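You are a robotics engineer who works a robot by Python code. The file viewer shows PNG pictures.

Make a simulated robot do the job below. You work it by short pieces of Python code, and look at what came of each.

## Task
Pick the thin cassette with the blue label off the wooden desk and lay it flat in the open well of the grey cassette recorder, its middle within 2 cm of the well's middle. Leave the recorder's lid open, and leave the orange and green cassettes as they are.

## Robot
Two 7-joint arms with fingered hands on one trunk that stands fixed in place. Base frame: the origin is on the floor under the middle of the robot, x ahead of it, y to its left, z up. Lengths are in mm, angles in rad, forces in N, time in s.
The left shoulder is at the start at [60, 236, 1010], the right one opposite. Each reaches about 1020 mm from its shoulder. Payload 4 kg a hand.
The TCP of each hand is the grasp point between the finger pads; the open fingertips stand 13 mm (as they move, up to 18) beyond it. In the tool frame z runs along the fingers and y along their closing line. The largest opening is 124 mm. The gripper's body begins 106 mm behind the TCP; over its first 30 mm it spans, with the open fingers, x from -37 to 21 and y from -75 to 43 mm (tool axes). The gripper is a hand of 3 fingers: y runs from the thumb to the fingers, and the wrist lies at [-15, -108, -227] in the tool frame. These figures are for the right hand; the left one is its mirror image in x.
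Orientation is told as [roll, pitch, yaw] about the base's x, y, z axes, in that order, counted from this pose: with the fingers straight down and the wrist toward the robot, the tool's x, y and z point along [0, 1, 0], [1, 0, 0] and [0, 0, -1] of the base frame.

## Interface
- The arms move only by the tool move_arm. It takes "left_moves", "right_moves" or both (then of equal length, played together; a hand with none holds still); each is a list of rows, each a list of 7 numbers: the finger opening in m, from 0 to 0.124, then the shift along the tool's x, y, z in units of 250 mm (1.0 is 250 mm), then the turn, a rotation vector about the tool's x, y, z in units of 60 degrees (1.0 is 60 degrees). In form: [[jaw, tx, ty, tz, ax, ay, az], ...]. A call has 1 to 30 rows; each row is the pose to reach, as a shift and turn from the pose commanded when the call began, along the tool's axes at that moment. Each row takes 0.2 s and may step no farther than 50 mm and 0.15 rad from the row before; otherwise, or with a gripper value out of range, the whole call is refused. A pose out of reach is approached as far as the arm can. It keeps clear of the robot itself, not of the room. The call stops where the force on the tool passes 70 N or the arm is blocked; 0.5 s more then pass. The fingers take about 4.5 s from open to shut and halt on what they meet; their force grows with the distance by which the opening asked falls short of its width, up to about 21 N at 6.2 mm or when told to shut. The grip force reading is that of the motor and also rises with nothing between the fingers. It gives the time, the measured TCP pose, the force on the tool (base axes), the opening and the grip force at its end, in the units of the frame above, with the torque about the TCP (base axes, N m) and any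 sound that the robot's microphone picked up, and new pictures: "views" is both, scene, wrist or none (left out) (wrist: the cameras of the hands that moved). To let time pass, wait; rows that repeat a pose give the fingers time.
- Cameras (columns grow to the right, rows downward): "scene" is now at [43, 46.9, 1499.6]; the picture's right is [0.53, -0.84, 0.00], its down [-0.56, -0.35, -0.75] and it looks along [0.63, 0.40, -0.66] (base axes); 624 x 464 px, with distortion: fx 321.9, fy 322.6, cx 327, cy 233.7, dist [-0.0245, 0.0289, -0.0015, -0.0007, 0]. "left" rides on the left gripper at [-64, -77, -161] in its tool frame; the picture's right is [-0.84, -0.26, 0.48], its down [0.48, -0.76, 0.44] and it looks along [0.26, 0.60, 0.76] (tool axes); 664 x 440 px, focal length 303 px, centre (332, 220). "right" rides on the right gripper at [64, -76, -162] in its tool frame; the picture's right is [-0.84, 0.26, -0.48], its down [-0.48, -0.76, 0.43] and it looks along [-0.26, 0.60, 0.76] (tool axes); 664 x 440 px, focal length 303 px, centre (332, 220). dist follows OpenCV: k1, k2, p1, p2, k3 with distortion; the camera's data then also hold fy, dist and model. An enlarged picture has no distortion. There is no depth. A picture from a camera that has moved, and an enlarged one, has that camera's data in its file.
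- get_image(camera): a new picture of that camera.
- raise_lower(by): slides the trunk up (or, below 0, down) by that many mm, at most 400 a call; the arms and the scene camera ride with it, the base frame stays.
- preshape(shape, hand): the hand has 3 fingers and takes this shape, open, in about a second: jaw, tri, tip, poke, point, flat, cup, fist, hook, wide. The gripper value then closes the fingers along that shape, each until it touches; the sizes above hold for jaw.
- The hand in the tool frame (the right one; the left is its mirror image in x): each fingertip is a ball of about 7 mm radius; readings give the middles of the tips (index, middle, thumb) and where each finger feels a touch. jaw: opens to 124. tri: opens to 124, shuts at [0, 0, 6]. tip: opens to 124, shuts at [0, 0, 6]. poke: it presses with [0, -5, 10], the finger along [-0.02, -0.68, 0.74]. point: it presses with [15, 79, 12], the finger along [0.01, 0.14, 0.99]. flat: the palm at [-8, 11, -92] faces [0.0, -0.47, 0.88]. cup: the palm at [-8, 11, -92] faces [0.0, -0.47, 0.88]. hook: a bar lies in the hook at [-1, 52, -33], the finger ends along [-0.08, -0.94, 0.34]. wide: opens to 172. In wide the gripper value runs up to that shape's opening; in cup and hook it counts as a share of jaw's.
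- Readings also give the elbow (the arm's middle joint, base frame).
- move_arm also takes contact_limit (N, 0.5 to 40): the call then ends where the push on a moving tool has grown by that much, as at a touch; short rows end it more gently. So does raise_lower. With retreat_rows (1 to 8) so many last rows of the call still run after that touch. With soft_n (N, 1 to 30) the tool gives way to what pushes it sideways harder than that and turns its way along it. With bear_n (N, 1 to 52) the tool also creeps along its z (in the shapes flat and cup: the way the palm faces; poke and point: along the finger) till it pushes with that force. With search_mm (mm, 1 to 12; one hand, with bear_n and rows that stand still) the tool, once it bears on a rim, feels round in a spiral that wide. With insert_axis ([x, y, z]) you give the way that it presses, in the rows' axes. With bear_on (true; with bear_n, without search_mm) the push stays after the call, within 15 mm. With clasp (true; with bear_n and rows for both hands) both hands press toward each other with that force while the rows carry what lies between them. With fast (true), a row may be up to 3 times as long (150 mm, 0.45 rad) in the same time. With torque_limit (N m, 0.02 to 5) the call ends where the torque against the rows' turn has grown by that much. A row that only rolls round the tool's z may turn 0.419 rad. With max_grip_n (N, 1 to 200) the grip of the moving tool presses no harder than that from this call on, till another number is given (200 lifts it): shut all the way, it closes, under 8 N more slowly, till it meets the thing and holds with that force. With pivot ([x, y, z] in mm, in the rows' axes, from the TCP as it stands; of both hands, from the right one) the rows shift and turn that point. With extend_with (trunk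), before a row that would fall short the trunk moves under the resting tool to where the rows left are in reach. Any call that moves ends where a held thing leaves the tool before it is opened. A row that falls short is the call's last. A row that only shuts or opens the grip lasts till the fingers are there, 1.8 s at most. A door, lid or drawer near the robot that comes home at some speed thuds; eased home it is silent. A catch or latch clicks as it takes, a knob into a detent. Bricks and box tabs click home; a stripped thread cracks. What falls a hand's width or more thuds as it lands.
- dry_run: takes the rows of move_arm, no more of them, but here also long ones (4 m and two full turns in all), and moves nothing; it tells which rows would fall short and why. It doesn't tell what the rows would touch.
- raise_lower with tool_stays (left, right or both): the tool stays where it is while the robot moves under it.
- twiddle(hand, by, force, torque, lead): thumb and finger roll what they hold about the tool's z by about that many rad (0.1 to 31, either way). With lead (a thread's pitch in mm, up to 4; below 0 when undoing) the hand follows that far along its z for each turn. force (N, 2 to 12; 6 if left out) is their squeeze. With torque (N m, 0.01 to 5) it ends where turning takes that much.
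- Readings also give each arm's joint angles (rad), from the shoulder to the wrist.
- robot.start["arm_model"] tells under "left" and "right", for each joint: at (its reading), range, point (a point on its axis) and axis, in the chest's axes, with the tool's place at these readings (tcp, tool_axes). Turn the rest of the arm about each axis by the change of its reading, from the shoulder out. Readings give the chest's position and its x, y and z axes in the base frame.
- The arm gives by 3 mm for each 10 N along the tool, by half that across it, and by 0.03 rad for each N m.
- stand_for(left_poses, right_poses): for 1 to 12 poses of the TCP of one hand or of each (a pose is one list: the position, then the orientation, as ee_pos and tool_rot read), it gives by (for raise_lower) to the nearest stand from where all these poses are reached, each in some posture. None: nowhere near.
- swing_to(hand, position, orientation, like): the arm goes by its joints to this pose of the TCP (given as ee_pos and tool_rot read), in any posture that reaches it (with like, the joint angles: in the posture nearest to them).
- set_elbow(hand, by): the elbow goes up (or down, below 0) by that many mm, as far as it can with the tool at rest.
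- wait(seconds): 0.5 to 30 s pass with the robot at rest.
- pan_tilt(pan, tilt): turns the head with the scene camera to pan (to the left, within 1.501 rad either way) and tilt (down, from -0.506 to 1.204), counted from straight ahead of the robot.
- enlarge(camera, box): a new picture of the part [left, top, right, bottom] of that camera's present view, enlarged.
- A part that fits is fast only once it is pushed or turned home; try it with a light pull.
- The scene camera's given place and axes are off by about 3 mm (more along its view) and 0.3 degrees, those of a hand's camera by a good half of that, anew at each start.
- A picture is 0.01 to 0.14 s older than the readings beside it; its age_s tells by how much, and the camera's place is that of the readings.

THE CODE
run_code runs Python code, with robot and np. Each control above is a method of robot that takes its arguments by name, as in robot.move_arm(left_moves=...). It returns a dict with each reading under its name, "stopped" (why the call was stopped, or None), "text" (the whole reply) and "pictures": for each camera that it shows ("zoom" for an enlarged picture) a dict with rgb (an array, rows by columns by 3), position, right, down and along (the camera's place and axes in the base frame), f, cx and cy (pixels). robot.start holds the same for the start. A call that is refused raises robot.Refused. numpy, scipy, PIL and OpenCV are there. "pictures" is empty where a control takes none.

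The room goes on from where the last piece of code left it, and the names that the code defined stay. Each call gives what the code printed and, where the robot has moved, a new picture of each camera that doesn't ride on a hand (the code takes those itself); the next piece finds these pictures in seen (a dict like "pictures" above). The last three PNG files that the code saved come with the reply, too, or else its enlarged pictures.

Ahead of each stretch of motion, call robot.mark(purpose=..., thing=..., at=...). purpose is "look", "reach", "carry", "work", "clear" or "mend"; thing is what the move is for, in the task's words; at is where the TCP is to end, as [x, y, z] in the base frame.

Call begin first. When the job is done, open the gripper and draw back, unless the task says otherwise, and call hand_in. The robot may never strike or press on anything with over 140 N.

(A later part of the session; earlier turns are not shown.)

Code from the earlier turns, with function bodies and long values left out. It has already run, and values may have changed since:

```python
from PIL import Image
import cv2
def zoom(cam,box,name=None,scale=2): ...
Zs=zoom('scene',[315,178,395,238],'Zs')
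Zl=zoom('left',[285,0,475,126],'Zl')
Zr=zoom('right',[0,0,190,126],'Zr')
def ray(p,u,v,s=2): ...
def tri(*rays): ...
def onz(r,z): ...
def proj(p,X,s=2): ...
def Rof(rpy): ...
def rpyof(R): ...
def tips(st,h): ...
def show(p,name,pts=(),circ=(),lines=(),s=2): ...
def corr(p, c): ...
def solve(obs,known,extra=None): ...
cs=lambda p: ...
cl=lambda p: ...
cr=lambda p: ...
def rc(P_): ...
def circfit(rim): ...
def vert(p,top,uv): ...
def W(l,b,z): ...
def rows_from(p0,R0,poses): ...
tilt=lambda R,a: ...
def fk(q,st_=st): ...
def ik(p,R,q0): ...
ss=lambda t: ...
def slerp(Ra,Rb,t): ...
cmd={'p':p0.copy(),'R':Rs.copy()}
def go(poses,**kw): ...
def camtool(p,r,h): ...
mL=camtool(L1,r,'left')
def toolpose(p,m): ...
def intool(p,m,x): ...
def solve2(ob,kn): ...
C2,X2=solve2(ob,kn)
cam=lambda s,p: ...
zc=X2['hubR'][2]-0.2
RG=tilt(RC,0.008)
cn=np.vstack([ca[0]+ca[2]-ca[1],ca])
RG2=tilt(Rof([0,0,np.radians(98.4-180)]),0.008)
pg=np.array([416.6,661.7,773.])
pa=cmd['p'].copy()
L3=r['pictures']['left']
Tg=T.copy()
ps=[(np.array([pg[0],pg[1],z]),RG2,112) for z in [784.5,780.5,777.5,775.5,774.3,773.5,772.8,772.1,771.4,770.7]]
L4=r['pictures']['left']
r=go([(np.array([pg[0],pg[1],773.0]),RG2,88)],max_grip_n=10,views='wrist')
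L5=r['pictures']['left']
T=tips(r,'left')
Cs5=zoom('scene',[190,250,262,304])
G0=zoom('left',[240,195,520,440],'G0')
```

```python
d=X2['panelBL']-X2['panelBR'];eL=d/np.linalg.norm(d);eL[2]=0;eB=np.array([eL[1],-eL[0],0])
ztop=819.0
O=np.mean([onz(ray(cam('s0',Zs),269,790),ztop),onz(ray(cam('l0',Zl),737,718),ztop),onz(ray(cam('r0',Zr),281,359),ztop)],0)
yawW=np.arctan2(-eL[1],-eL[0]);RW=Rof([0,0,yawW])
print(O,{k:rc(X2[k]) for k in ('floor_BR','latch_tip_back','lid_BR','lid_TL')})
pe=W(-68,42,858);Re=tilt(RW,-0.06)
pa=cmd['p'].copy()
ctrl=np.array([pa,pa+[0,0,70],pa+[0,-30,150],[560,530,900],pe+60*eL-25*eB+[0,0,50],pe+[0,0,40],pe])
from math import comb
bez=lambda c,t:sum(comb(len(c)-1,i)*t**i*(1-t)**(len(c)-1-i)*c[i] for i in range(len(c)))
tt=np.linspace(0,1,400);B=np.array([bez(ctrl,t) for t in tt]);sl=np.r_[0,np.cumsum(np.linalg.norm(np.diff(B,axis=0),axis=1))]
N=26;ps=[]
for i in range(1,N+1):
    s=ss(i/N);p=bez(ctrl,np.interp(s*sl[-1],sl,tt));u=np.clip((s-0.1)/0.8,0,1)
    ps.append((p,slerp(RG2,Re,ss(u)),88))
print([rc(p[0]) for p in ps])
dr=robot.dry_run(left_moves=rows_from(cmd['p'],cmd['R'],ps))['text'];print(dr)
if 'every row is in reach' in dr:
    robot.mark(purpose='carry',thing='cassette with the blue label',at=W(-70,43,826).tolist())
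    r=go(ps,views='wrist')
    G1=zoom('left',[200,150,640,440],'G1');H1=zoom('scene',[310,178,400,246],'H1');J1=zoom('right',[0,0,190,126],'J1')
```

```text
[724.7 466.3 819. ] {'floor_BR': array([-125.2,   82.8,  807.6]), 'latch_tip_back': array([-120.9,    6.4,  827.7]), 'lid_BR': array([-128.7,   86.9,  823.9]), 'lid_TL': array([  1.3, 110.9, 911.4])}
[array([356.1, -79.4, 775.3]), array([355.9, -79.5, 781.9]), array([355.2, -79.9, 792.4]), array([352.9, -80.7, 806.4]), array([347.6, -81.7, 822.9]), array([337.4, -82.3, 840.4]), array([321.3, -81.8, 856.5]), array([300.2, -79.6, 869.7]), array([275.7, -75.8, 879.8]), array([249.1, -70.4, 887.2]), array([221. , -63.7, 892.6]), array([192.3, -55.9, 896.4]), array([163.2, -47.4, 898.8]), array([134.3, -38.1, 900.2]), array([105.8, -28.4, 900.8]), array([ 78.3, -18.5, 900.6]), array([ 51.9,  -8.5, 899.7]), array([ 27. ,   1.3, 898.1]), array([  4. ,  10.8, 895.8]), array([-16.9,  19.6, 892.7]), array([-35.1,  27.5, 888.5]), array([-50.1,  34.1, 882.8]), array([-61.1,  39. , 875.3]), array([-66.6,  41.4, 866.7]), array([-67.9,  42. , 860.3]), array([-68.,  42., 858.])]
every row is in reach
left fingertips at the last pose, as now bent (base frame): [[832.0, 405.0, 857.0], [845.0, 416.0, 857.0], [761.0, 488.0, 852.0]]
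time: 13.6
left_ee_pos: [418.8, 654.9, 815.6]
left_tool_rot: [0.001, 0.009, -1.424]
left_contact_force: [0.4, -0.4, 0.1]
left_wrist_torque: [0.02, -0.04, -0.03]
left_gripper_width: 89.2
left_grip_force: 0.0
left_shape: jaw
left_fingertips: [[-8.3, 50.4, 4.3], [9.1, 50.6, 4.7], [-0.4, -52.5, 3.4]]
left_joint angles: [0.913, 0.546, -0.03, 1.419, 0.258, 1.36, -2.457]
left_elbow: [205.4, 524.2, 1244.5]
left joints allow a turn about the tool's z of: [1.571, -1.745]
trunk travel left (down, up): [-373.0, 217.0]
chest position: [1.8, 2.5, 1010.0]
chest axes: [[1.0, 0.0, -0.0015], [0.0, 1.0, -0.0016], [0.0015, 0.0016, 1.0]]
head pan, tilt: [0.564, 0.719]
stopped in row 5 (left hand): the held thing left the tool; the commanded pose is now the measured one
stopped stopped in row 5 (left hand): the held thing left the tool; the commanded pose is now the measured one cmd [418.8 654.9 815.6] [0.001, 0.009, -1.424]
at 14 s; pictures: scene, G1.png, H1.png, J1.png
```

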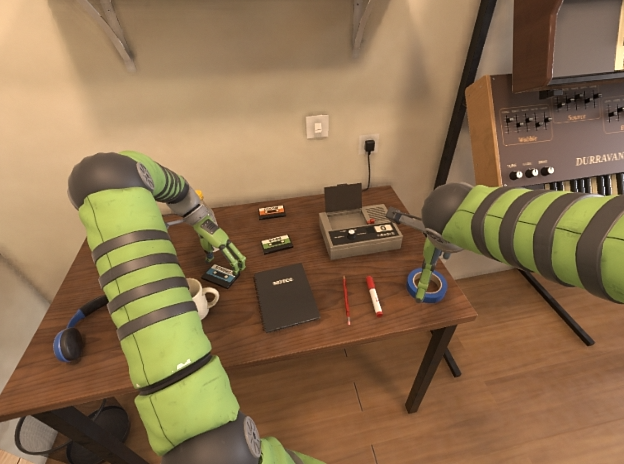

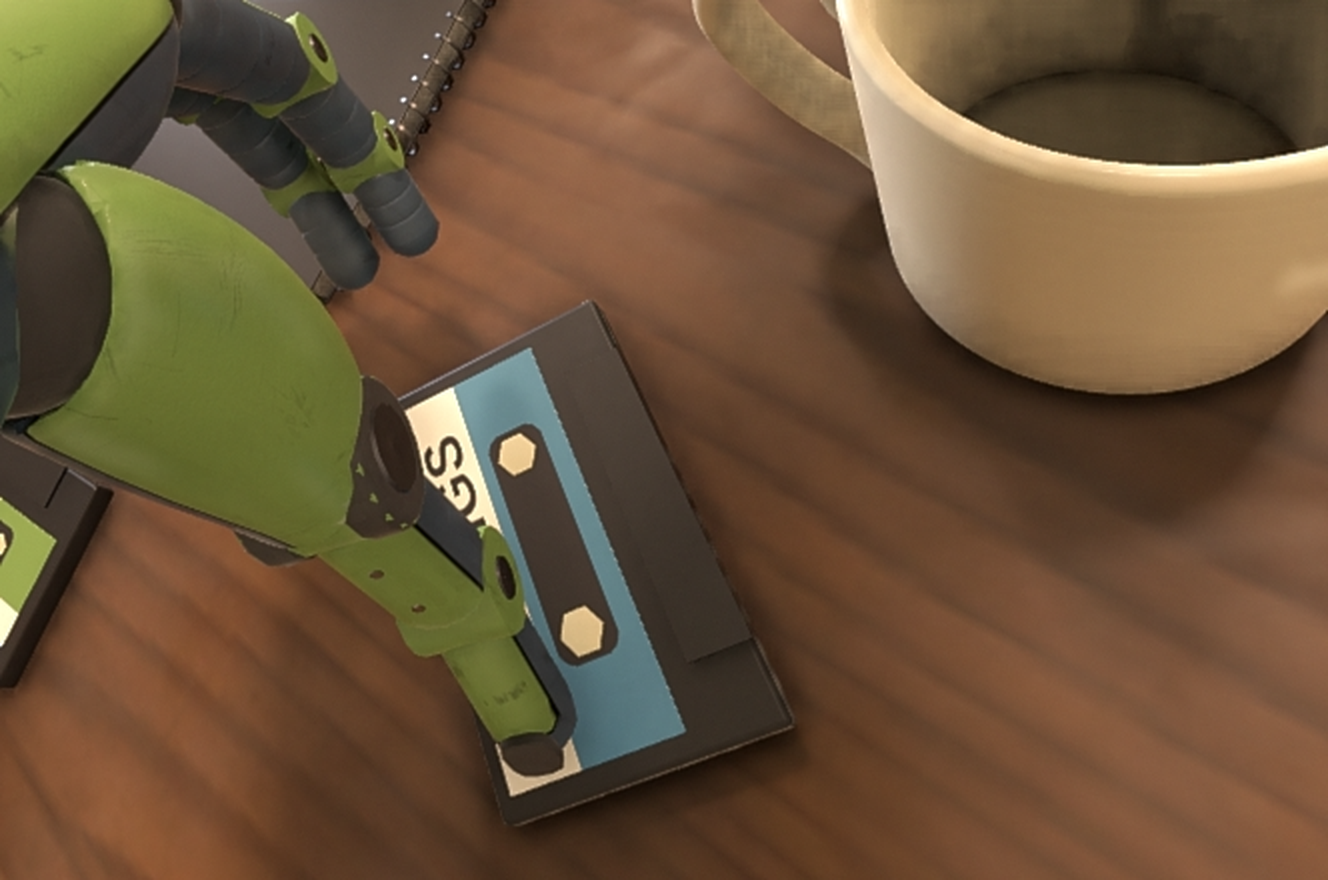

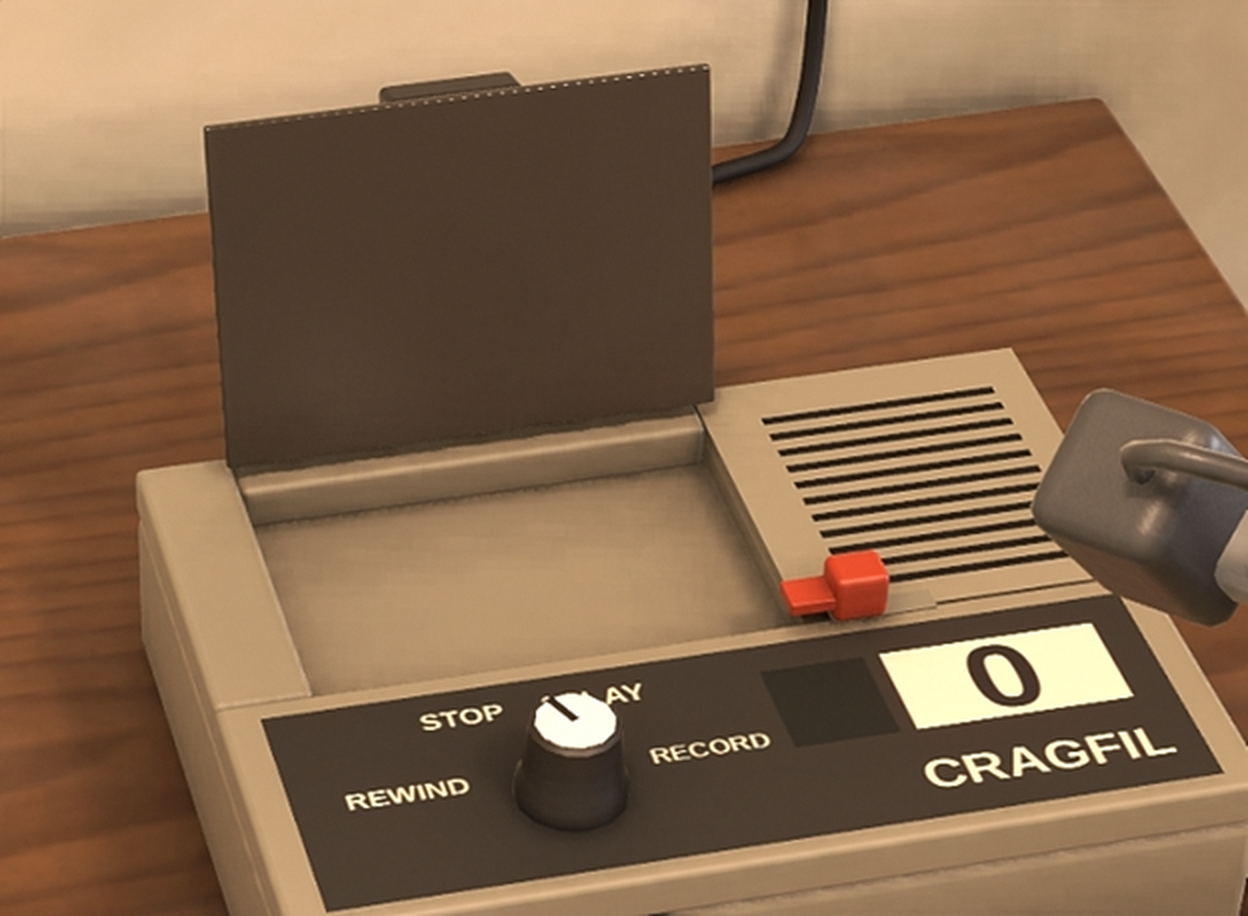

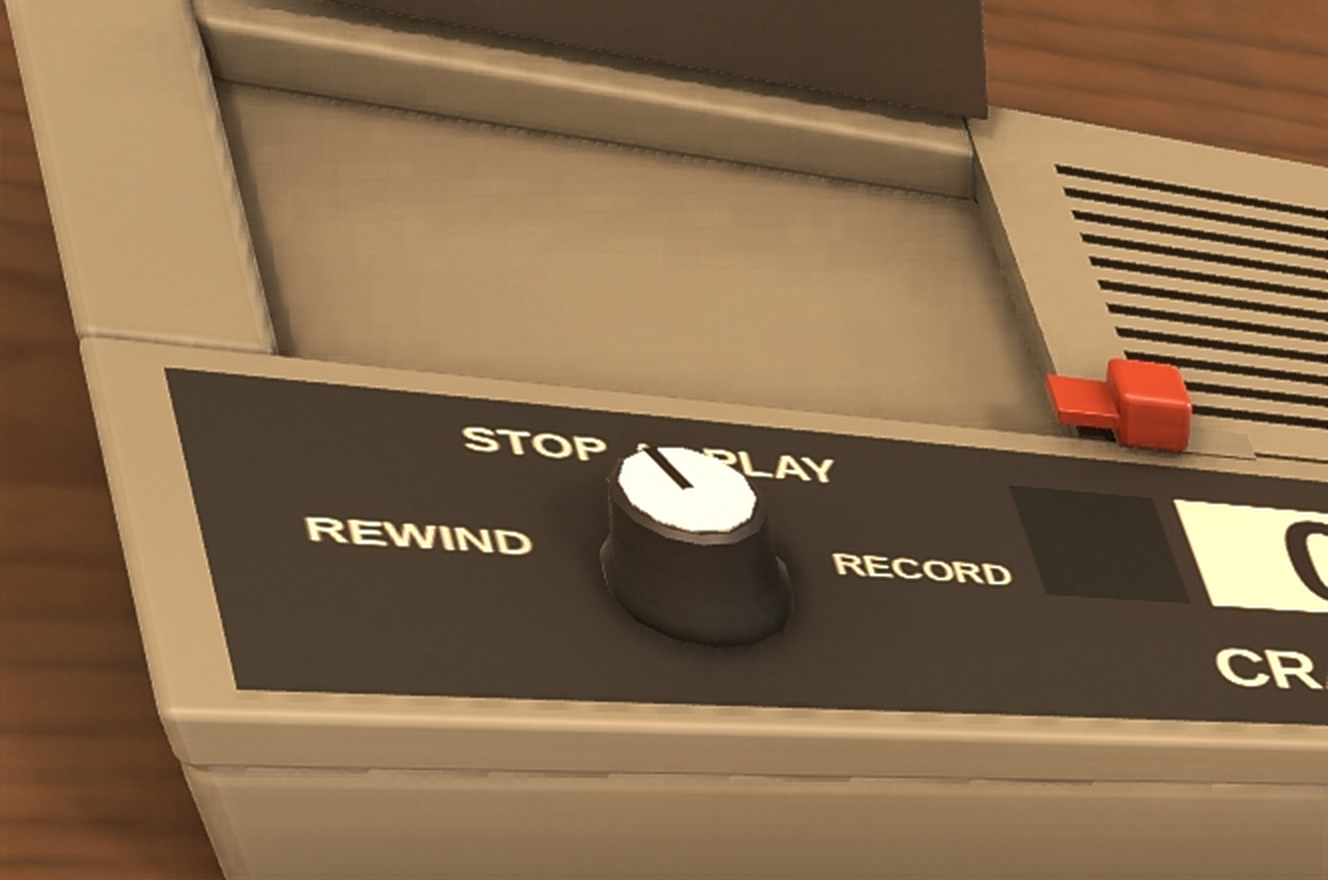

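```python
Cs6=zoom('scene',[190,250,262,304]);T6=tips(r,'left');show(cam('s1',Cs6),'Cs6',[],[(t,7) for t in T6],[list(cn)+[cn[0]]])
for n,a,b in (('hubL',(469,377),(569,482)),('hubR',(659,455),(503,258)),('labBL',(317,385),(694,611)),('labBR',(726,552),(531,124))):
    print('grip',n,*tri(ray(cam('s1',Cs5),*a),ray(cam('l',G0),*b)))
for n,a,b in (('hubL',(479,389),(709,652)),('hubR',(669,462),(671,528)),('labBL',(326,399),(779,721)),('labBR',(737,557),(686,455))):
    print('before',n,*tri(ray(cam('s1',Cs5),*a),ray(cam('l',L4),*b)))
for n,b in (('hubL',(582,631)),('hubR',(517,453)),('labBL',(686,731)),('labBR',(531,347)),('labTL',(511,796))):
    print('now',n,onz(ray(cam('l',G1),*b),zc+.2))
a=Image.fromarray(G0['rgb']).crop((150,0,330,120)).resize((900,600),Image.LANCZOS).point(lambda v:min(255,int(255*(v/255)**0.6)))
b=Image.fromarray(G0['rgb']).crop((240,290,420,410)).resize((900,600),Image.LANCZOS).point(lambda v:min(255,int(255*(v/255)**0.6)))
im=Image.new('RGB',(900,1200));im.paste(a,(0,0));im.paste(b,(0,600));im.save('g0c.png')
Image.fromarray(Cs5['rgb']).crop((80,80,520,350)).resize((1320,810),Image.LANCZOS).point(lambda v:min(255,int(255*(v/255)**0.6))).save('c5c.png')
```

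```text
grip hubL [414.7 684.8 772.1] [0.2 0.2]
grip hubR [420.4 643.3 771.1] [0.4 0.4]
grip labBL [398.8 706.5 771.9] [0.2 0.2]
grip labBR [411.  617.8 770.1] [0.2 0.2]
before hubL [414.5 682.8 770.2] [0.1 0.1]
before hubR [420.4 641.1 770.4] [0.2 0.2]
before labBL [398.3 704.4 769.9] [0.2 0.2]
before labBR [411.2 615.8 769.4] [0.1 0.1]
now hubL [412.8 692.2 769.3]
now hubR [418.9 650.4 769.3]
now labBL [396.3 714.  769.3]
now labBR [409.2 625.1 769.3]
now labTL [435.9 719.9 769.3]
at 14 s; pictures: Cs6.png, g0c.png, c5c.png
```

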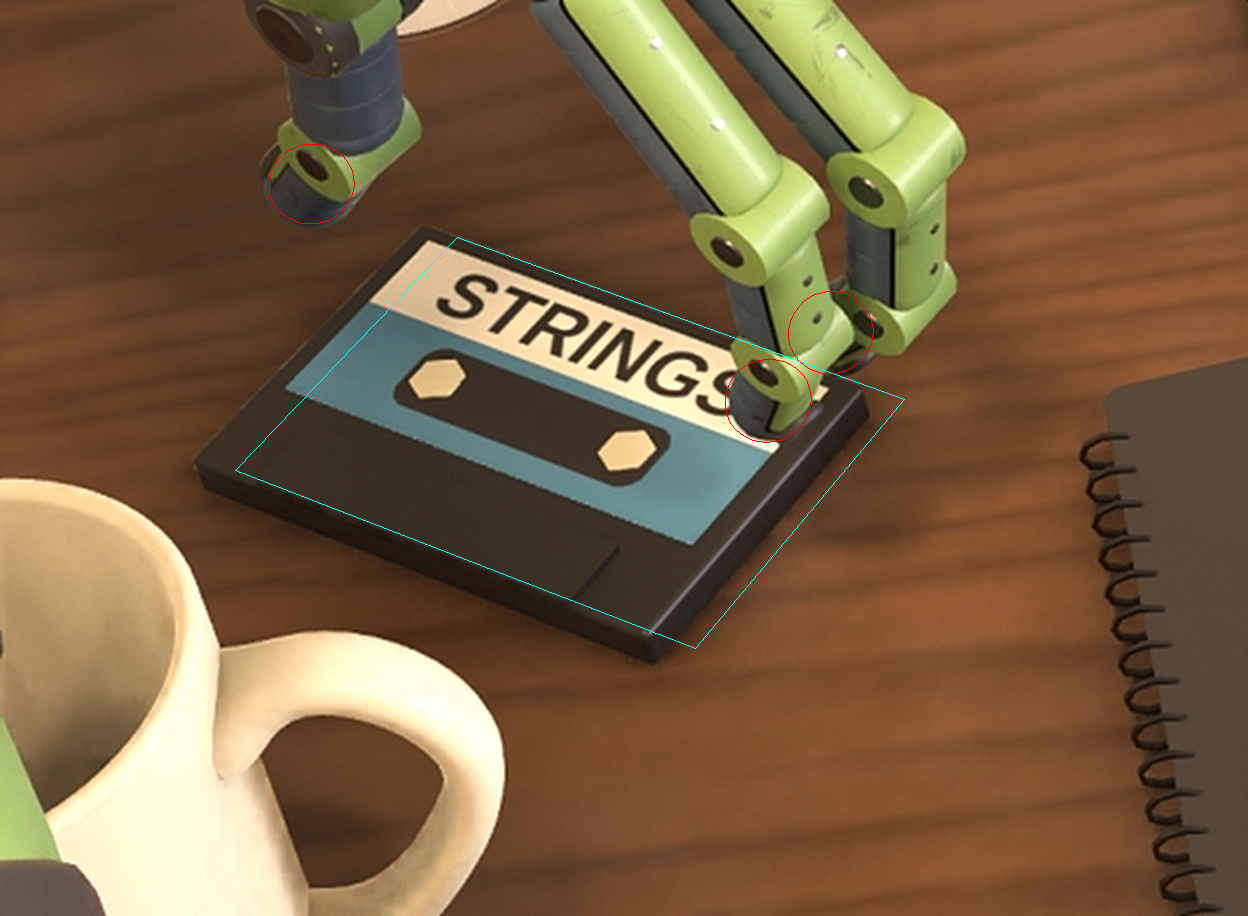

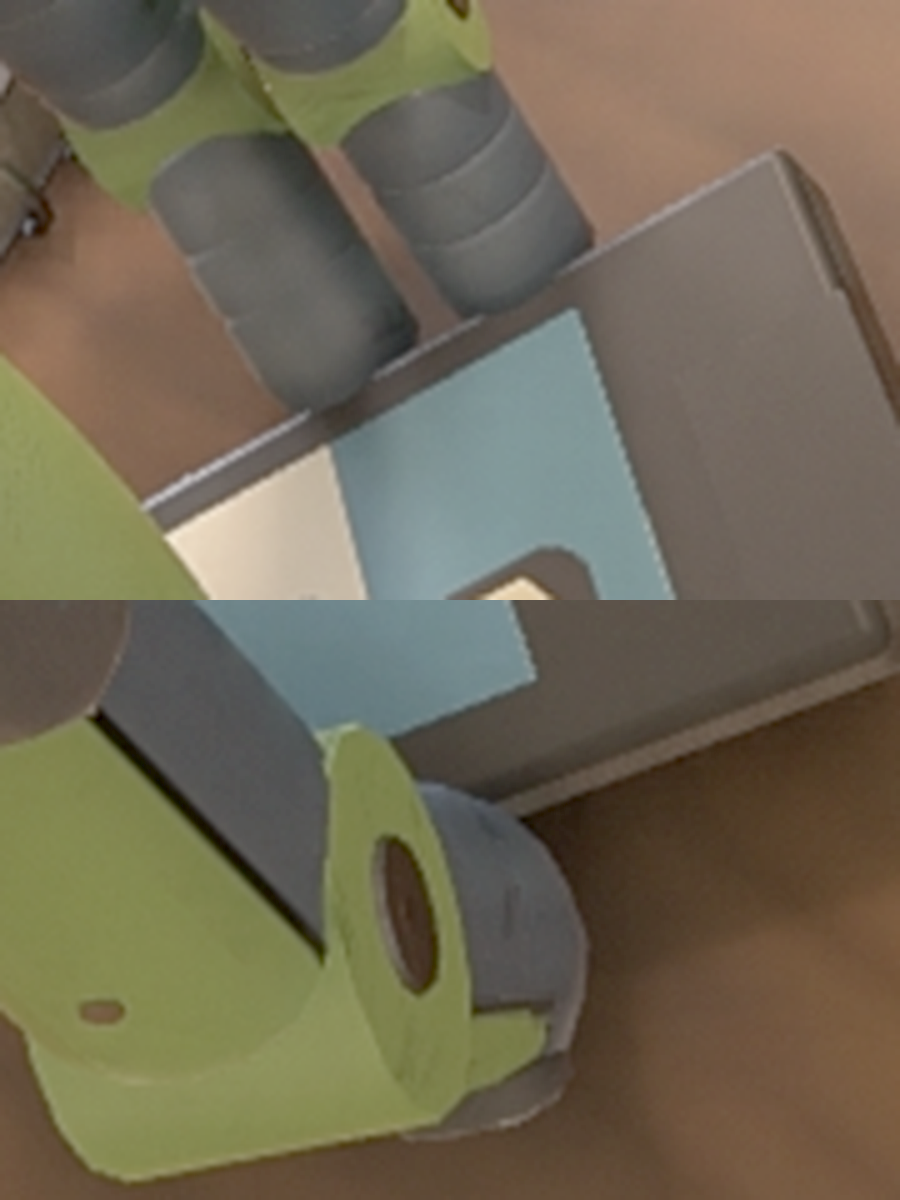

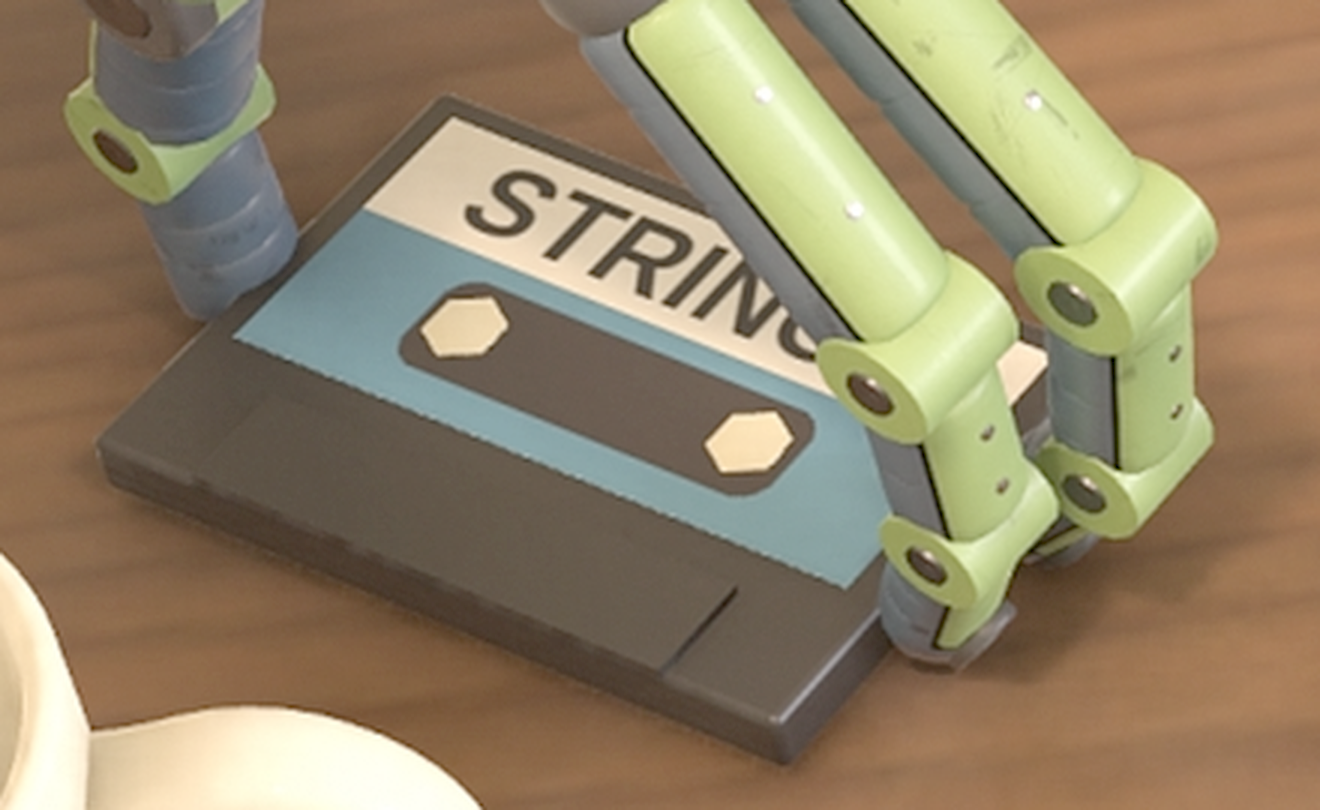

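```python
cn=np.array([onz(ray(cam('s1',Cs6),*uv),zc) for uv in [(419,225),(864,388),(650,635),(193,462)]]);print(cn.mean(0))
lb=np.array([onz(ray(cam('s1',Cs6),*uv),zc+.2) for uv in [(284,388),(693,546)]]);d=lb[0]-lb[1];print(np.degrees(np.arctan2(d[1],d[0])))
pg=np.array([414.3,669.3,773.])
robot.mark(purpose='mend',thing='cassette with the blue label',at=pg.tolist())
pa=cmd['p'].copy();ph=np.array([pg[0],pg[1],790.]);Ra=cmd['R'].copy()
RG3=tilt(Rof([0,0,np.radians(98.3-180)]),0.0)
ims=[];log=[]
def snap():
    a=zoom('left',[290,290,440,440]);b=zoom('scene',[190,245,226,281])
    return np.vstack([cv2.resize(a['rgb'][:,112:552],(300,300)),cv2.resize(b['rgb'][:,83:541],(300,300))])
ims.append(snap())
for t,j in ((.15,92),(.3,96),(.45,100),(1,110)):
    r=robot.move_arm(left_moves=rows_from(cmd['p'],cmd['R'],[(pa+(ph-pa)*t,slerp(Ra,RG3,t),j)] if t<1 else [(pa+(ph-pa)*u,slerp(Ra,RG3,u),j) for u in (.65,.85,1)]))
    cmd['p']=pa+(ph-pa)*t;cmd['R']=slerp(Ra,RG3,t)
    print(j,r['time'],r['stopped'],r['left_gripper_width'],r['left_fingertips'],r['left_ee_pos']);ims.append(snap())
    if r['stopped']: break
Image.fromarray(np.hstack(ims)).save('thumb.png')
L6=robot.get_image(camera='left')['pictures']['left'];T=tips(r,'left');Tg=T.copy();Tg[:,2]=zc
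show(cam('l',L6),'L6',Tg,[(t,7) for t in T],[list(cn)+[cn[0]]])
```

```text
[414.  669.6 769.1]
98.24130579491757
92 14.3 None 91.9 [[-7.9, 53.0, 5.3], [8.9, 52.5, 4.4], [-0.4, -53.3, 3.7]] [416.8, 657.3, 811.8]
96 15.0 None 93.6 [[-7.6, 54.2, 4.4], [8.5, 54.4, 4.2], [-0.4, -53.4, 4.8]] [417.3, 660.0, 807.6]
100 15.9 None 97.2 [[-7.7, 56.2, 5.3], [8.9, 56.4, 4.9], [0.1, -58.7, 4.3]] [416.2, 661.7, 804.1]
110 17.1 None 110.0 [[-8.6, 62.5, 4.9], [8.4, 62.1, 5.8], [-0.5, -63.2, 4.5]] [413.3, 668.4, 789.6]
at 17 s; pictures: scene, thumb.png, L6.png
```

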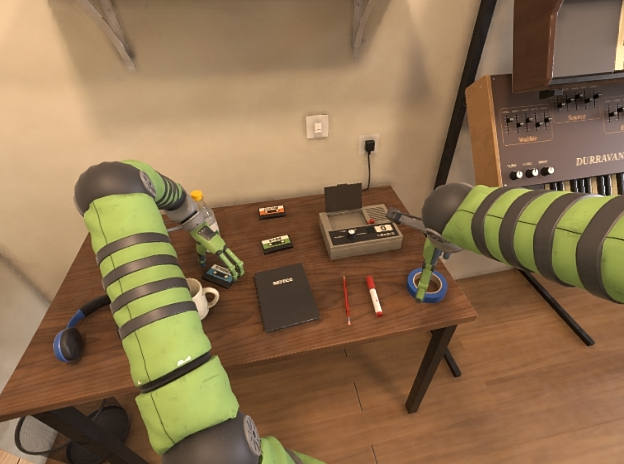

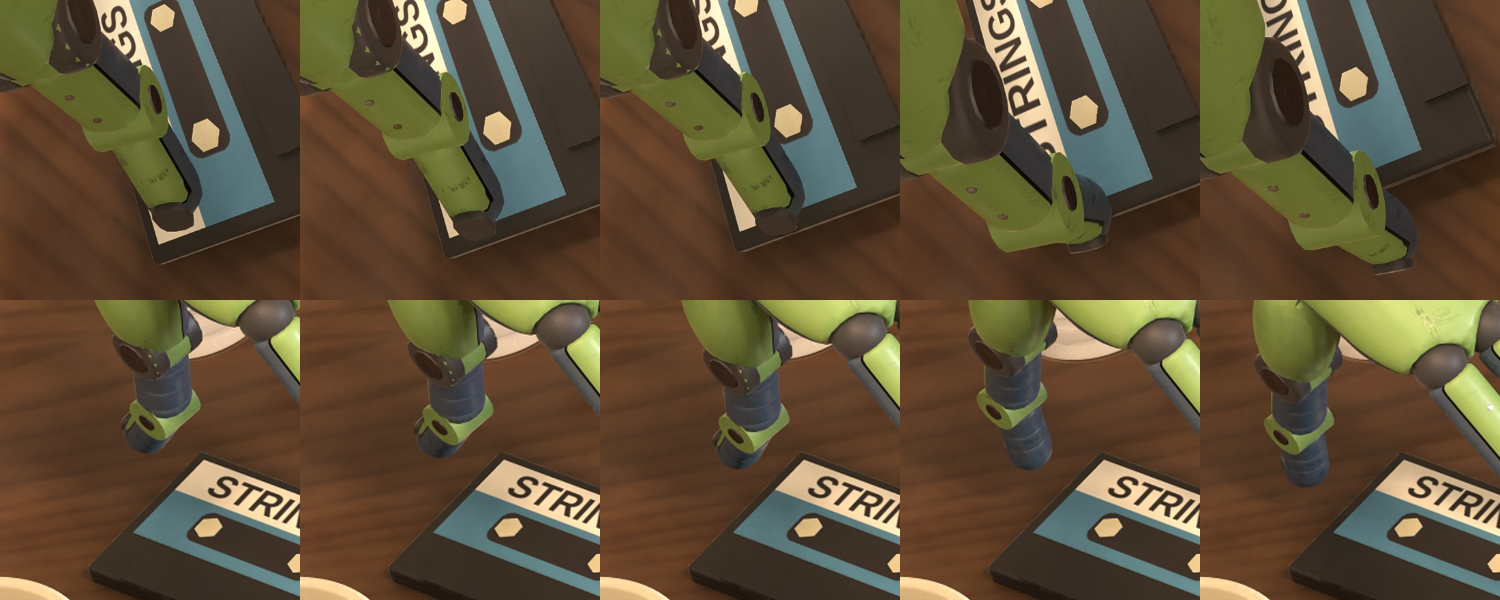

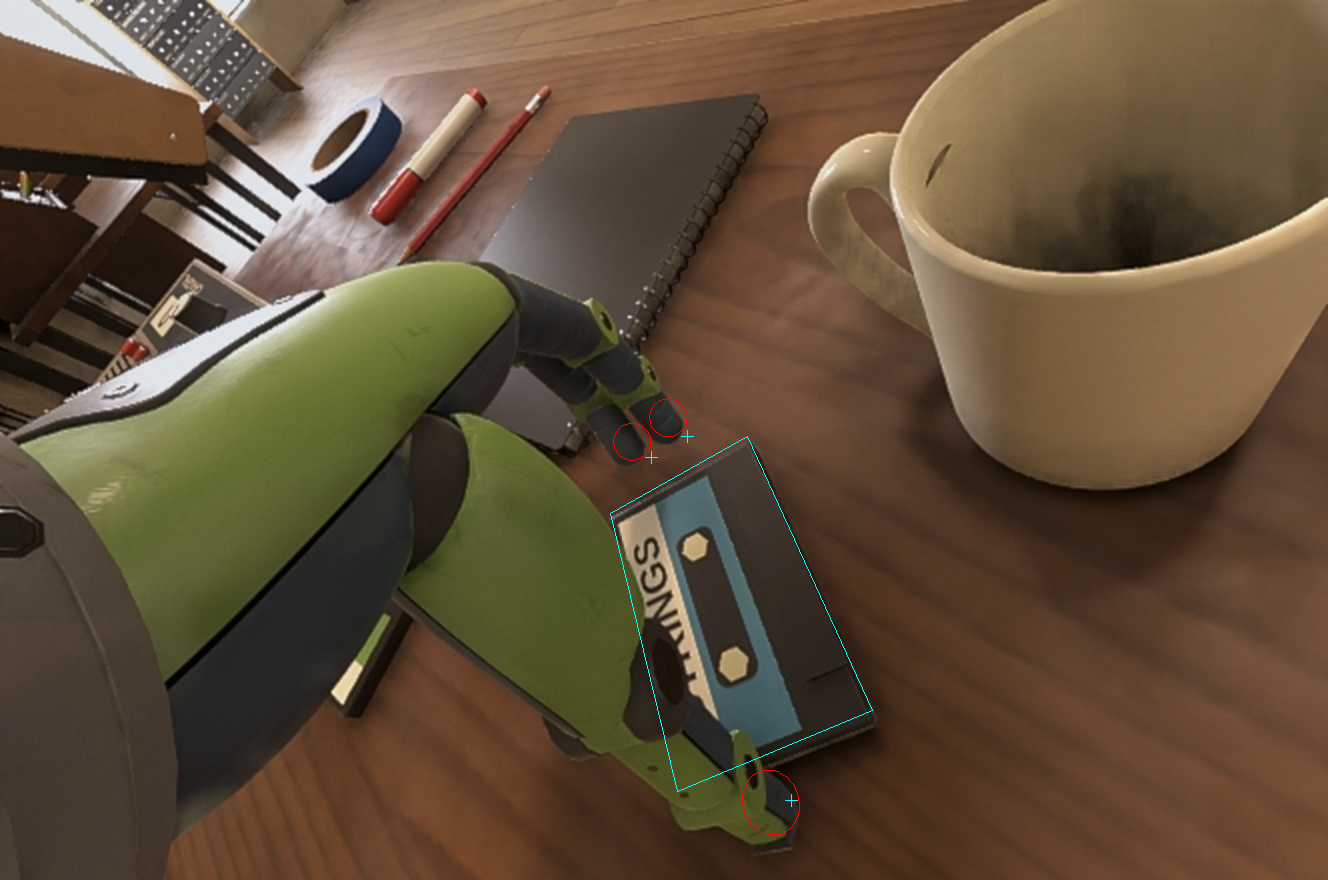

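```python
RG4=tilt(RG3,-0.003)
robot.mark(purpose='mend',thing='cassette with the blue label',at=[float(pg[0]),float(pg[1]),772.3])
ps=[(np.array([pg[0],pg[1],z]),RG4,110) for z in [785.5,781,777.5,775,773.6,772.8,772.2]]
r=go(ps,contact_limit=4)
if r['left_ee_pos'][2]<774.5:
    r=go([(cmd['p'],cmd['R'],99.3)],max_grip_n=6,views='wrist')
    T=tips(r,'left');print(T)
Cs7=zoom('scene',[190,250,262,304]);show(cam('s1',Cs7),'Cs7',[],[(t,7) for t in T],[list(cn)+[cn[0]]])
G2=zoom('left',[240,195,520,440],'G2')
```

```text
time: 18.8
left_ee_pos: [415.0, 669.7, 773.5]
left_tool_rot: [0.001, -0.001, -1.422]
left_contact_force: [-0.6, 0.4, -0.5]
left_wrist_torque: [-0.03, -0.01, -0.01]
left_gripper_width: 110.0
left_grip_force: 0.0
left_shape: jaw
left_fingertips: [[-8.6, 62.5, 4.9], [8.4, 62.1, 5.8], [-0.5, -63.2, 4.5]]
left_joint angles: [0.951, 0.632, -0.028, 1.372, 0.262, 1.337, -2.503]
left_elbow: [213.5, 542.1, 1213.9]
left joints allow a turn about the tool's z of: [1.396, -1.745]
trunk travel left (down, up): [-373.0, 217.0]
chest position: [1.8, 2.7, 1010.0]
chest axes: [[1.0, 0.0, -0.0015], [0.0, 1.0, -0.0018], [0.0015, 0.0018, 1.0]]
head pan, tilt: [0.564, 0.719]
stopped None cmd [414.3 669.3 772.2] [0.0, -0.003, -1.426]
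time: 20.0
left_ee_pos: [415.0, 669.8, 773.4]
left_tool_rot: [0.003, 0.0, -1.422]
left_contact_force: [0.8, 0.1, 0.1]
left_mean force: [0.07, 0.01, 0.18]
left_wrist_torque: [0.03, 0.01, 0.0]
left_gripper_width: 98.8
left_grip_force: 2.4
left_shape: jaw
left_fingertips: [[-8.0, 54.8, 4.2], [9.1, 54.8, 4.8], [0.0, -56.5, 3.7]]
left_touch: [[-7.4, 48.6, 4.8], [8.9, 49.0, 5.1], [0.4, -50.6, 4.1]]
left_joint angles: [0.951, 0.632, -0.028, 1.372, 0.262, 1.337, -2.505]
left_elbow: [213.5, 542.1, 1213.9]
left joints allow a turn about the tool's z of: [1.396, -1.745]
trunk travel left (down, up): [-373.0, 217.0]
chest position: [1.8, 2.7, 1010.0]
chest axes: [[1.0, 0.0, -0.0015], [0.0, 1.0, -0.0018], [0.0015, 0.0018, 1.0]]
head pan, tilt: [0.564, 0.719]
stopped None cmd [414.3 669.3 772.2] [0.0, -0.003, -1.426]
[[415.2 614.4 769.2]
 [432.1 617.  768.6]
 [406.6 725.7 769.7]]
at 20 s; pictures: scene, Cs7.png, G2.png
```

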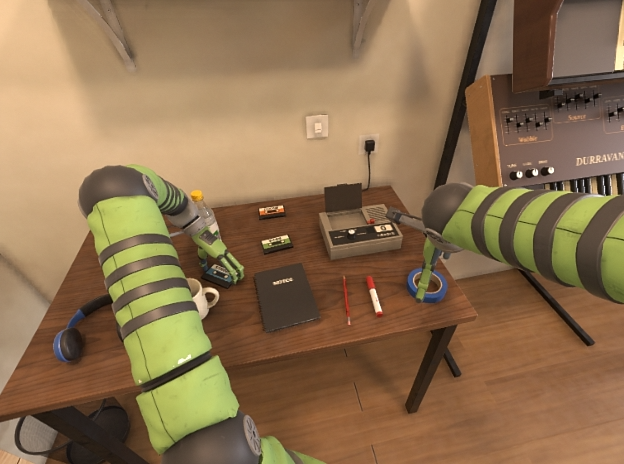

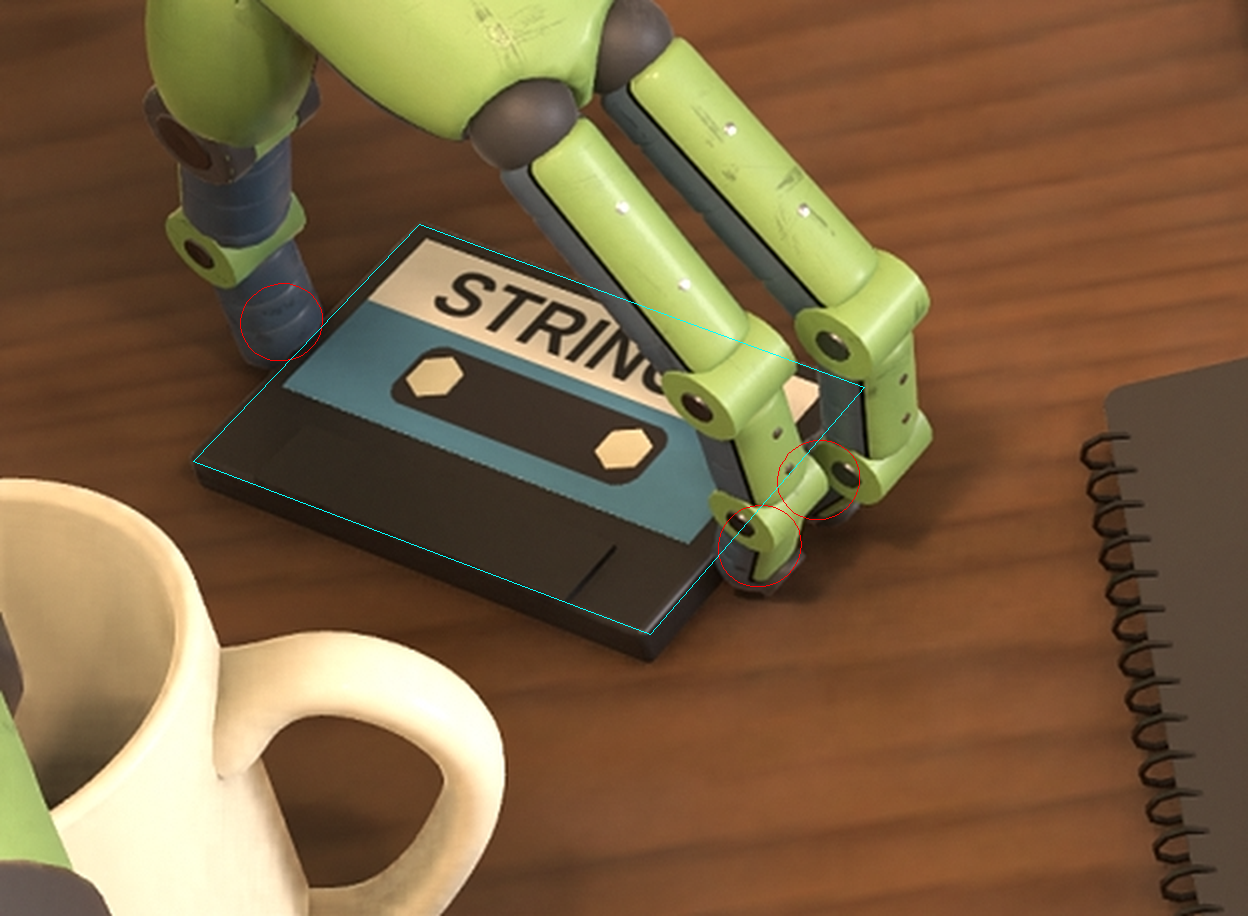

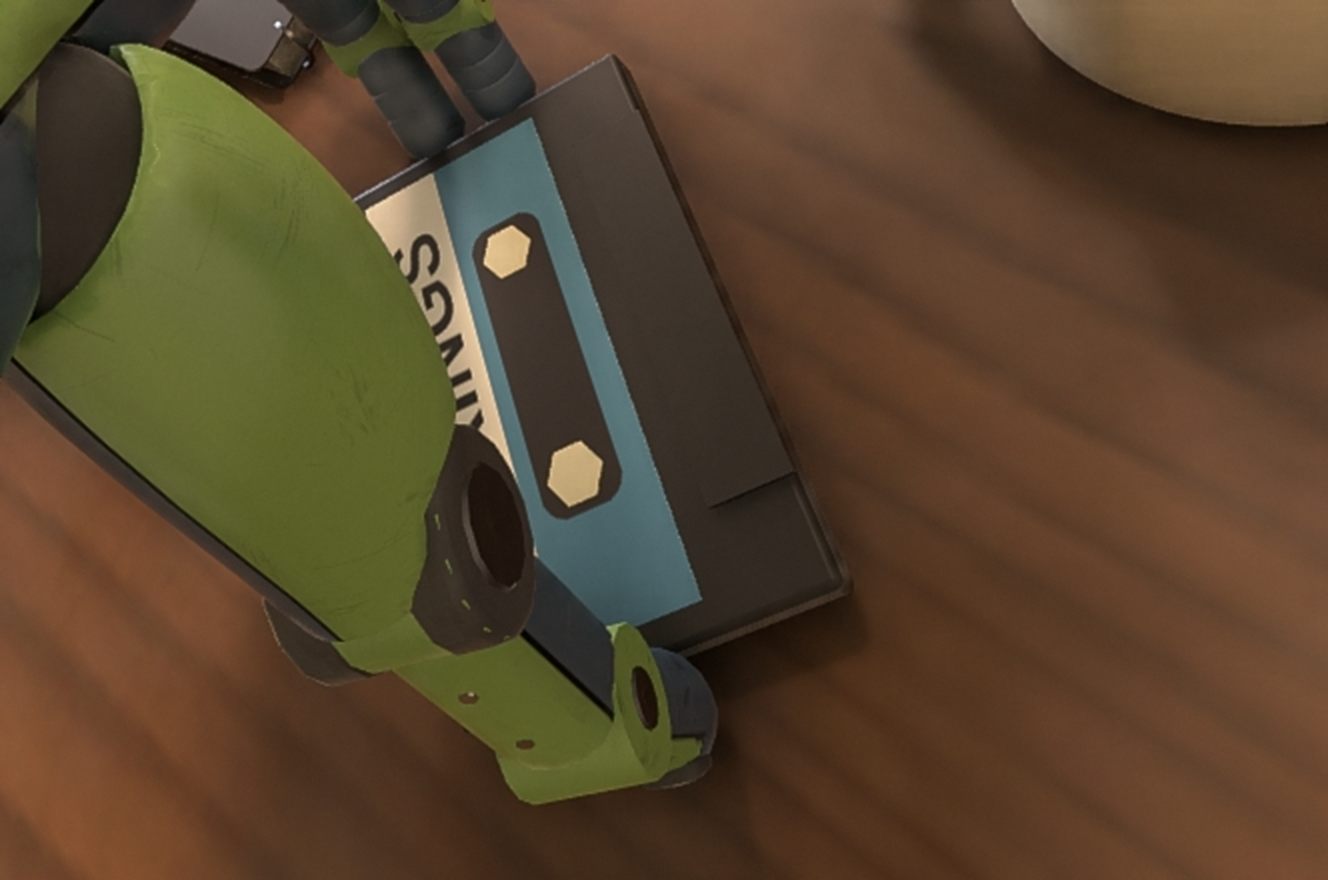

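```python
for n,a,b in (('hubL',(435,376),(575,473)),('hubR',(623,449),(507,251)),('labBL',(282,386),(702,600)),('labBR',(689,544),(533,117))):
    print('grip',n,*tri(ray(cam('s1',Cs7),*a),ray(cam('l',G2),*b)))
print(toolpose(G2,mL)[0])
def hubs(p):
    im=p['rgb'].astype(float);out=[]
    g=im[...,0]+im[...,1]
    for u,v in ((287,236),(253,125)):
        w=g[v-30:v+30,u-22:u+28];m=(w>0.5*(w[26:34,18:26].mean()+np.percentile(w,15))).astype(np.uint8)
        n,l,s,c=cv2.connectedComponentsWithStats(m);k=l[30,22];out.append([round(c[k][0]+u-22,2),round(c[k][1]+v-30,2),int(s[k][4])])
    return np.array(out).tolist()
print(hubs(G2))
robot.mark(purpose='carry',thing='cassette with the blue label',at=W(-70,43,826).tolist())
pa=cmd['p'].copy()
r=go([(pa+[0,0,z],RG4,99.3) for z in (1.5,4.5,9,14,18)])
G3=zoom('left',[240,195,520,440],'G3');print(hubs(G3))
Cs8=zoom('scene',[190,250,262,304],'Cs8')
```

```text
grip hubL [413.  693.2 768.6] [0.1 0.1]
grip hubR [418.9 651.6 768.8] [0.2 0.2]
grip labBL [396.8 715.2 768. ] [0. 0.]
grip labBR [409.4 625.9 768.4] [0.1 0.1]
[415.5 671.5 772.7]
[[287.0, 236.42, 639.0], [252.93, 125.39, 427.0]]
time: 21.6
left_ee_pos: [414.5, 668.1, 789.9]
left_tool_rot: [0.003, -0.001, -1.424]
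left_contact_force: [0.4, 0.8, 0.8]
left_wrist_torque: [-0.01, -0.04, 0.01]
left_gripper_width: 99.8
left_grip_force: 0.0
left_shape: jaw
left_fingertips: [[-7.6, 55.5, 4.7], [8.7, 55.5, 4.5], [-0.6, -58.1, 3.6]]
left_joint angles: [0.946, 0.604, -0.026, 1.375, 0.26, 1.36, -2.491]
left_elbow: [209.6, 537.6, 1223.6]
left joints allow a turn about the tool's z of: [1.396, -1.745]
trunk travel left (down, up): [-373.0, 217.0]
chest position: [1.8, 2.7, 1010.0]
chest axes: [[1.0, 0.0, -0.0015], [0.0, 1.0, -0.0018], [0.0015, 0.0018, 1.0]]
head pan, tilt: [0.564, 0.719]
stopped in row 5 (left hand): the held thing left the tool; the commanded pose is now the measured one
stopped stopped in row 5 (left hand): the held thing left the tool; the commanded pose is now the measured one cmd [414.5 668.1 789.9] [0.003, -0.001, -1.424]
[[295.65, 226.93, 1327.0], [256.07, 121.29, 1872.0]]
at 22 s; pictures: scene, G3.png, Cs8.png
```

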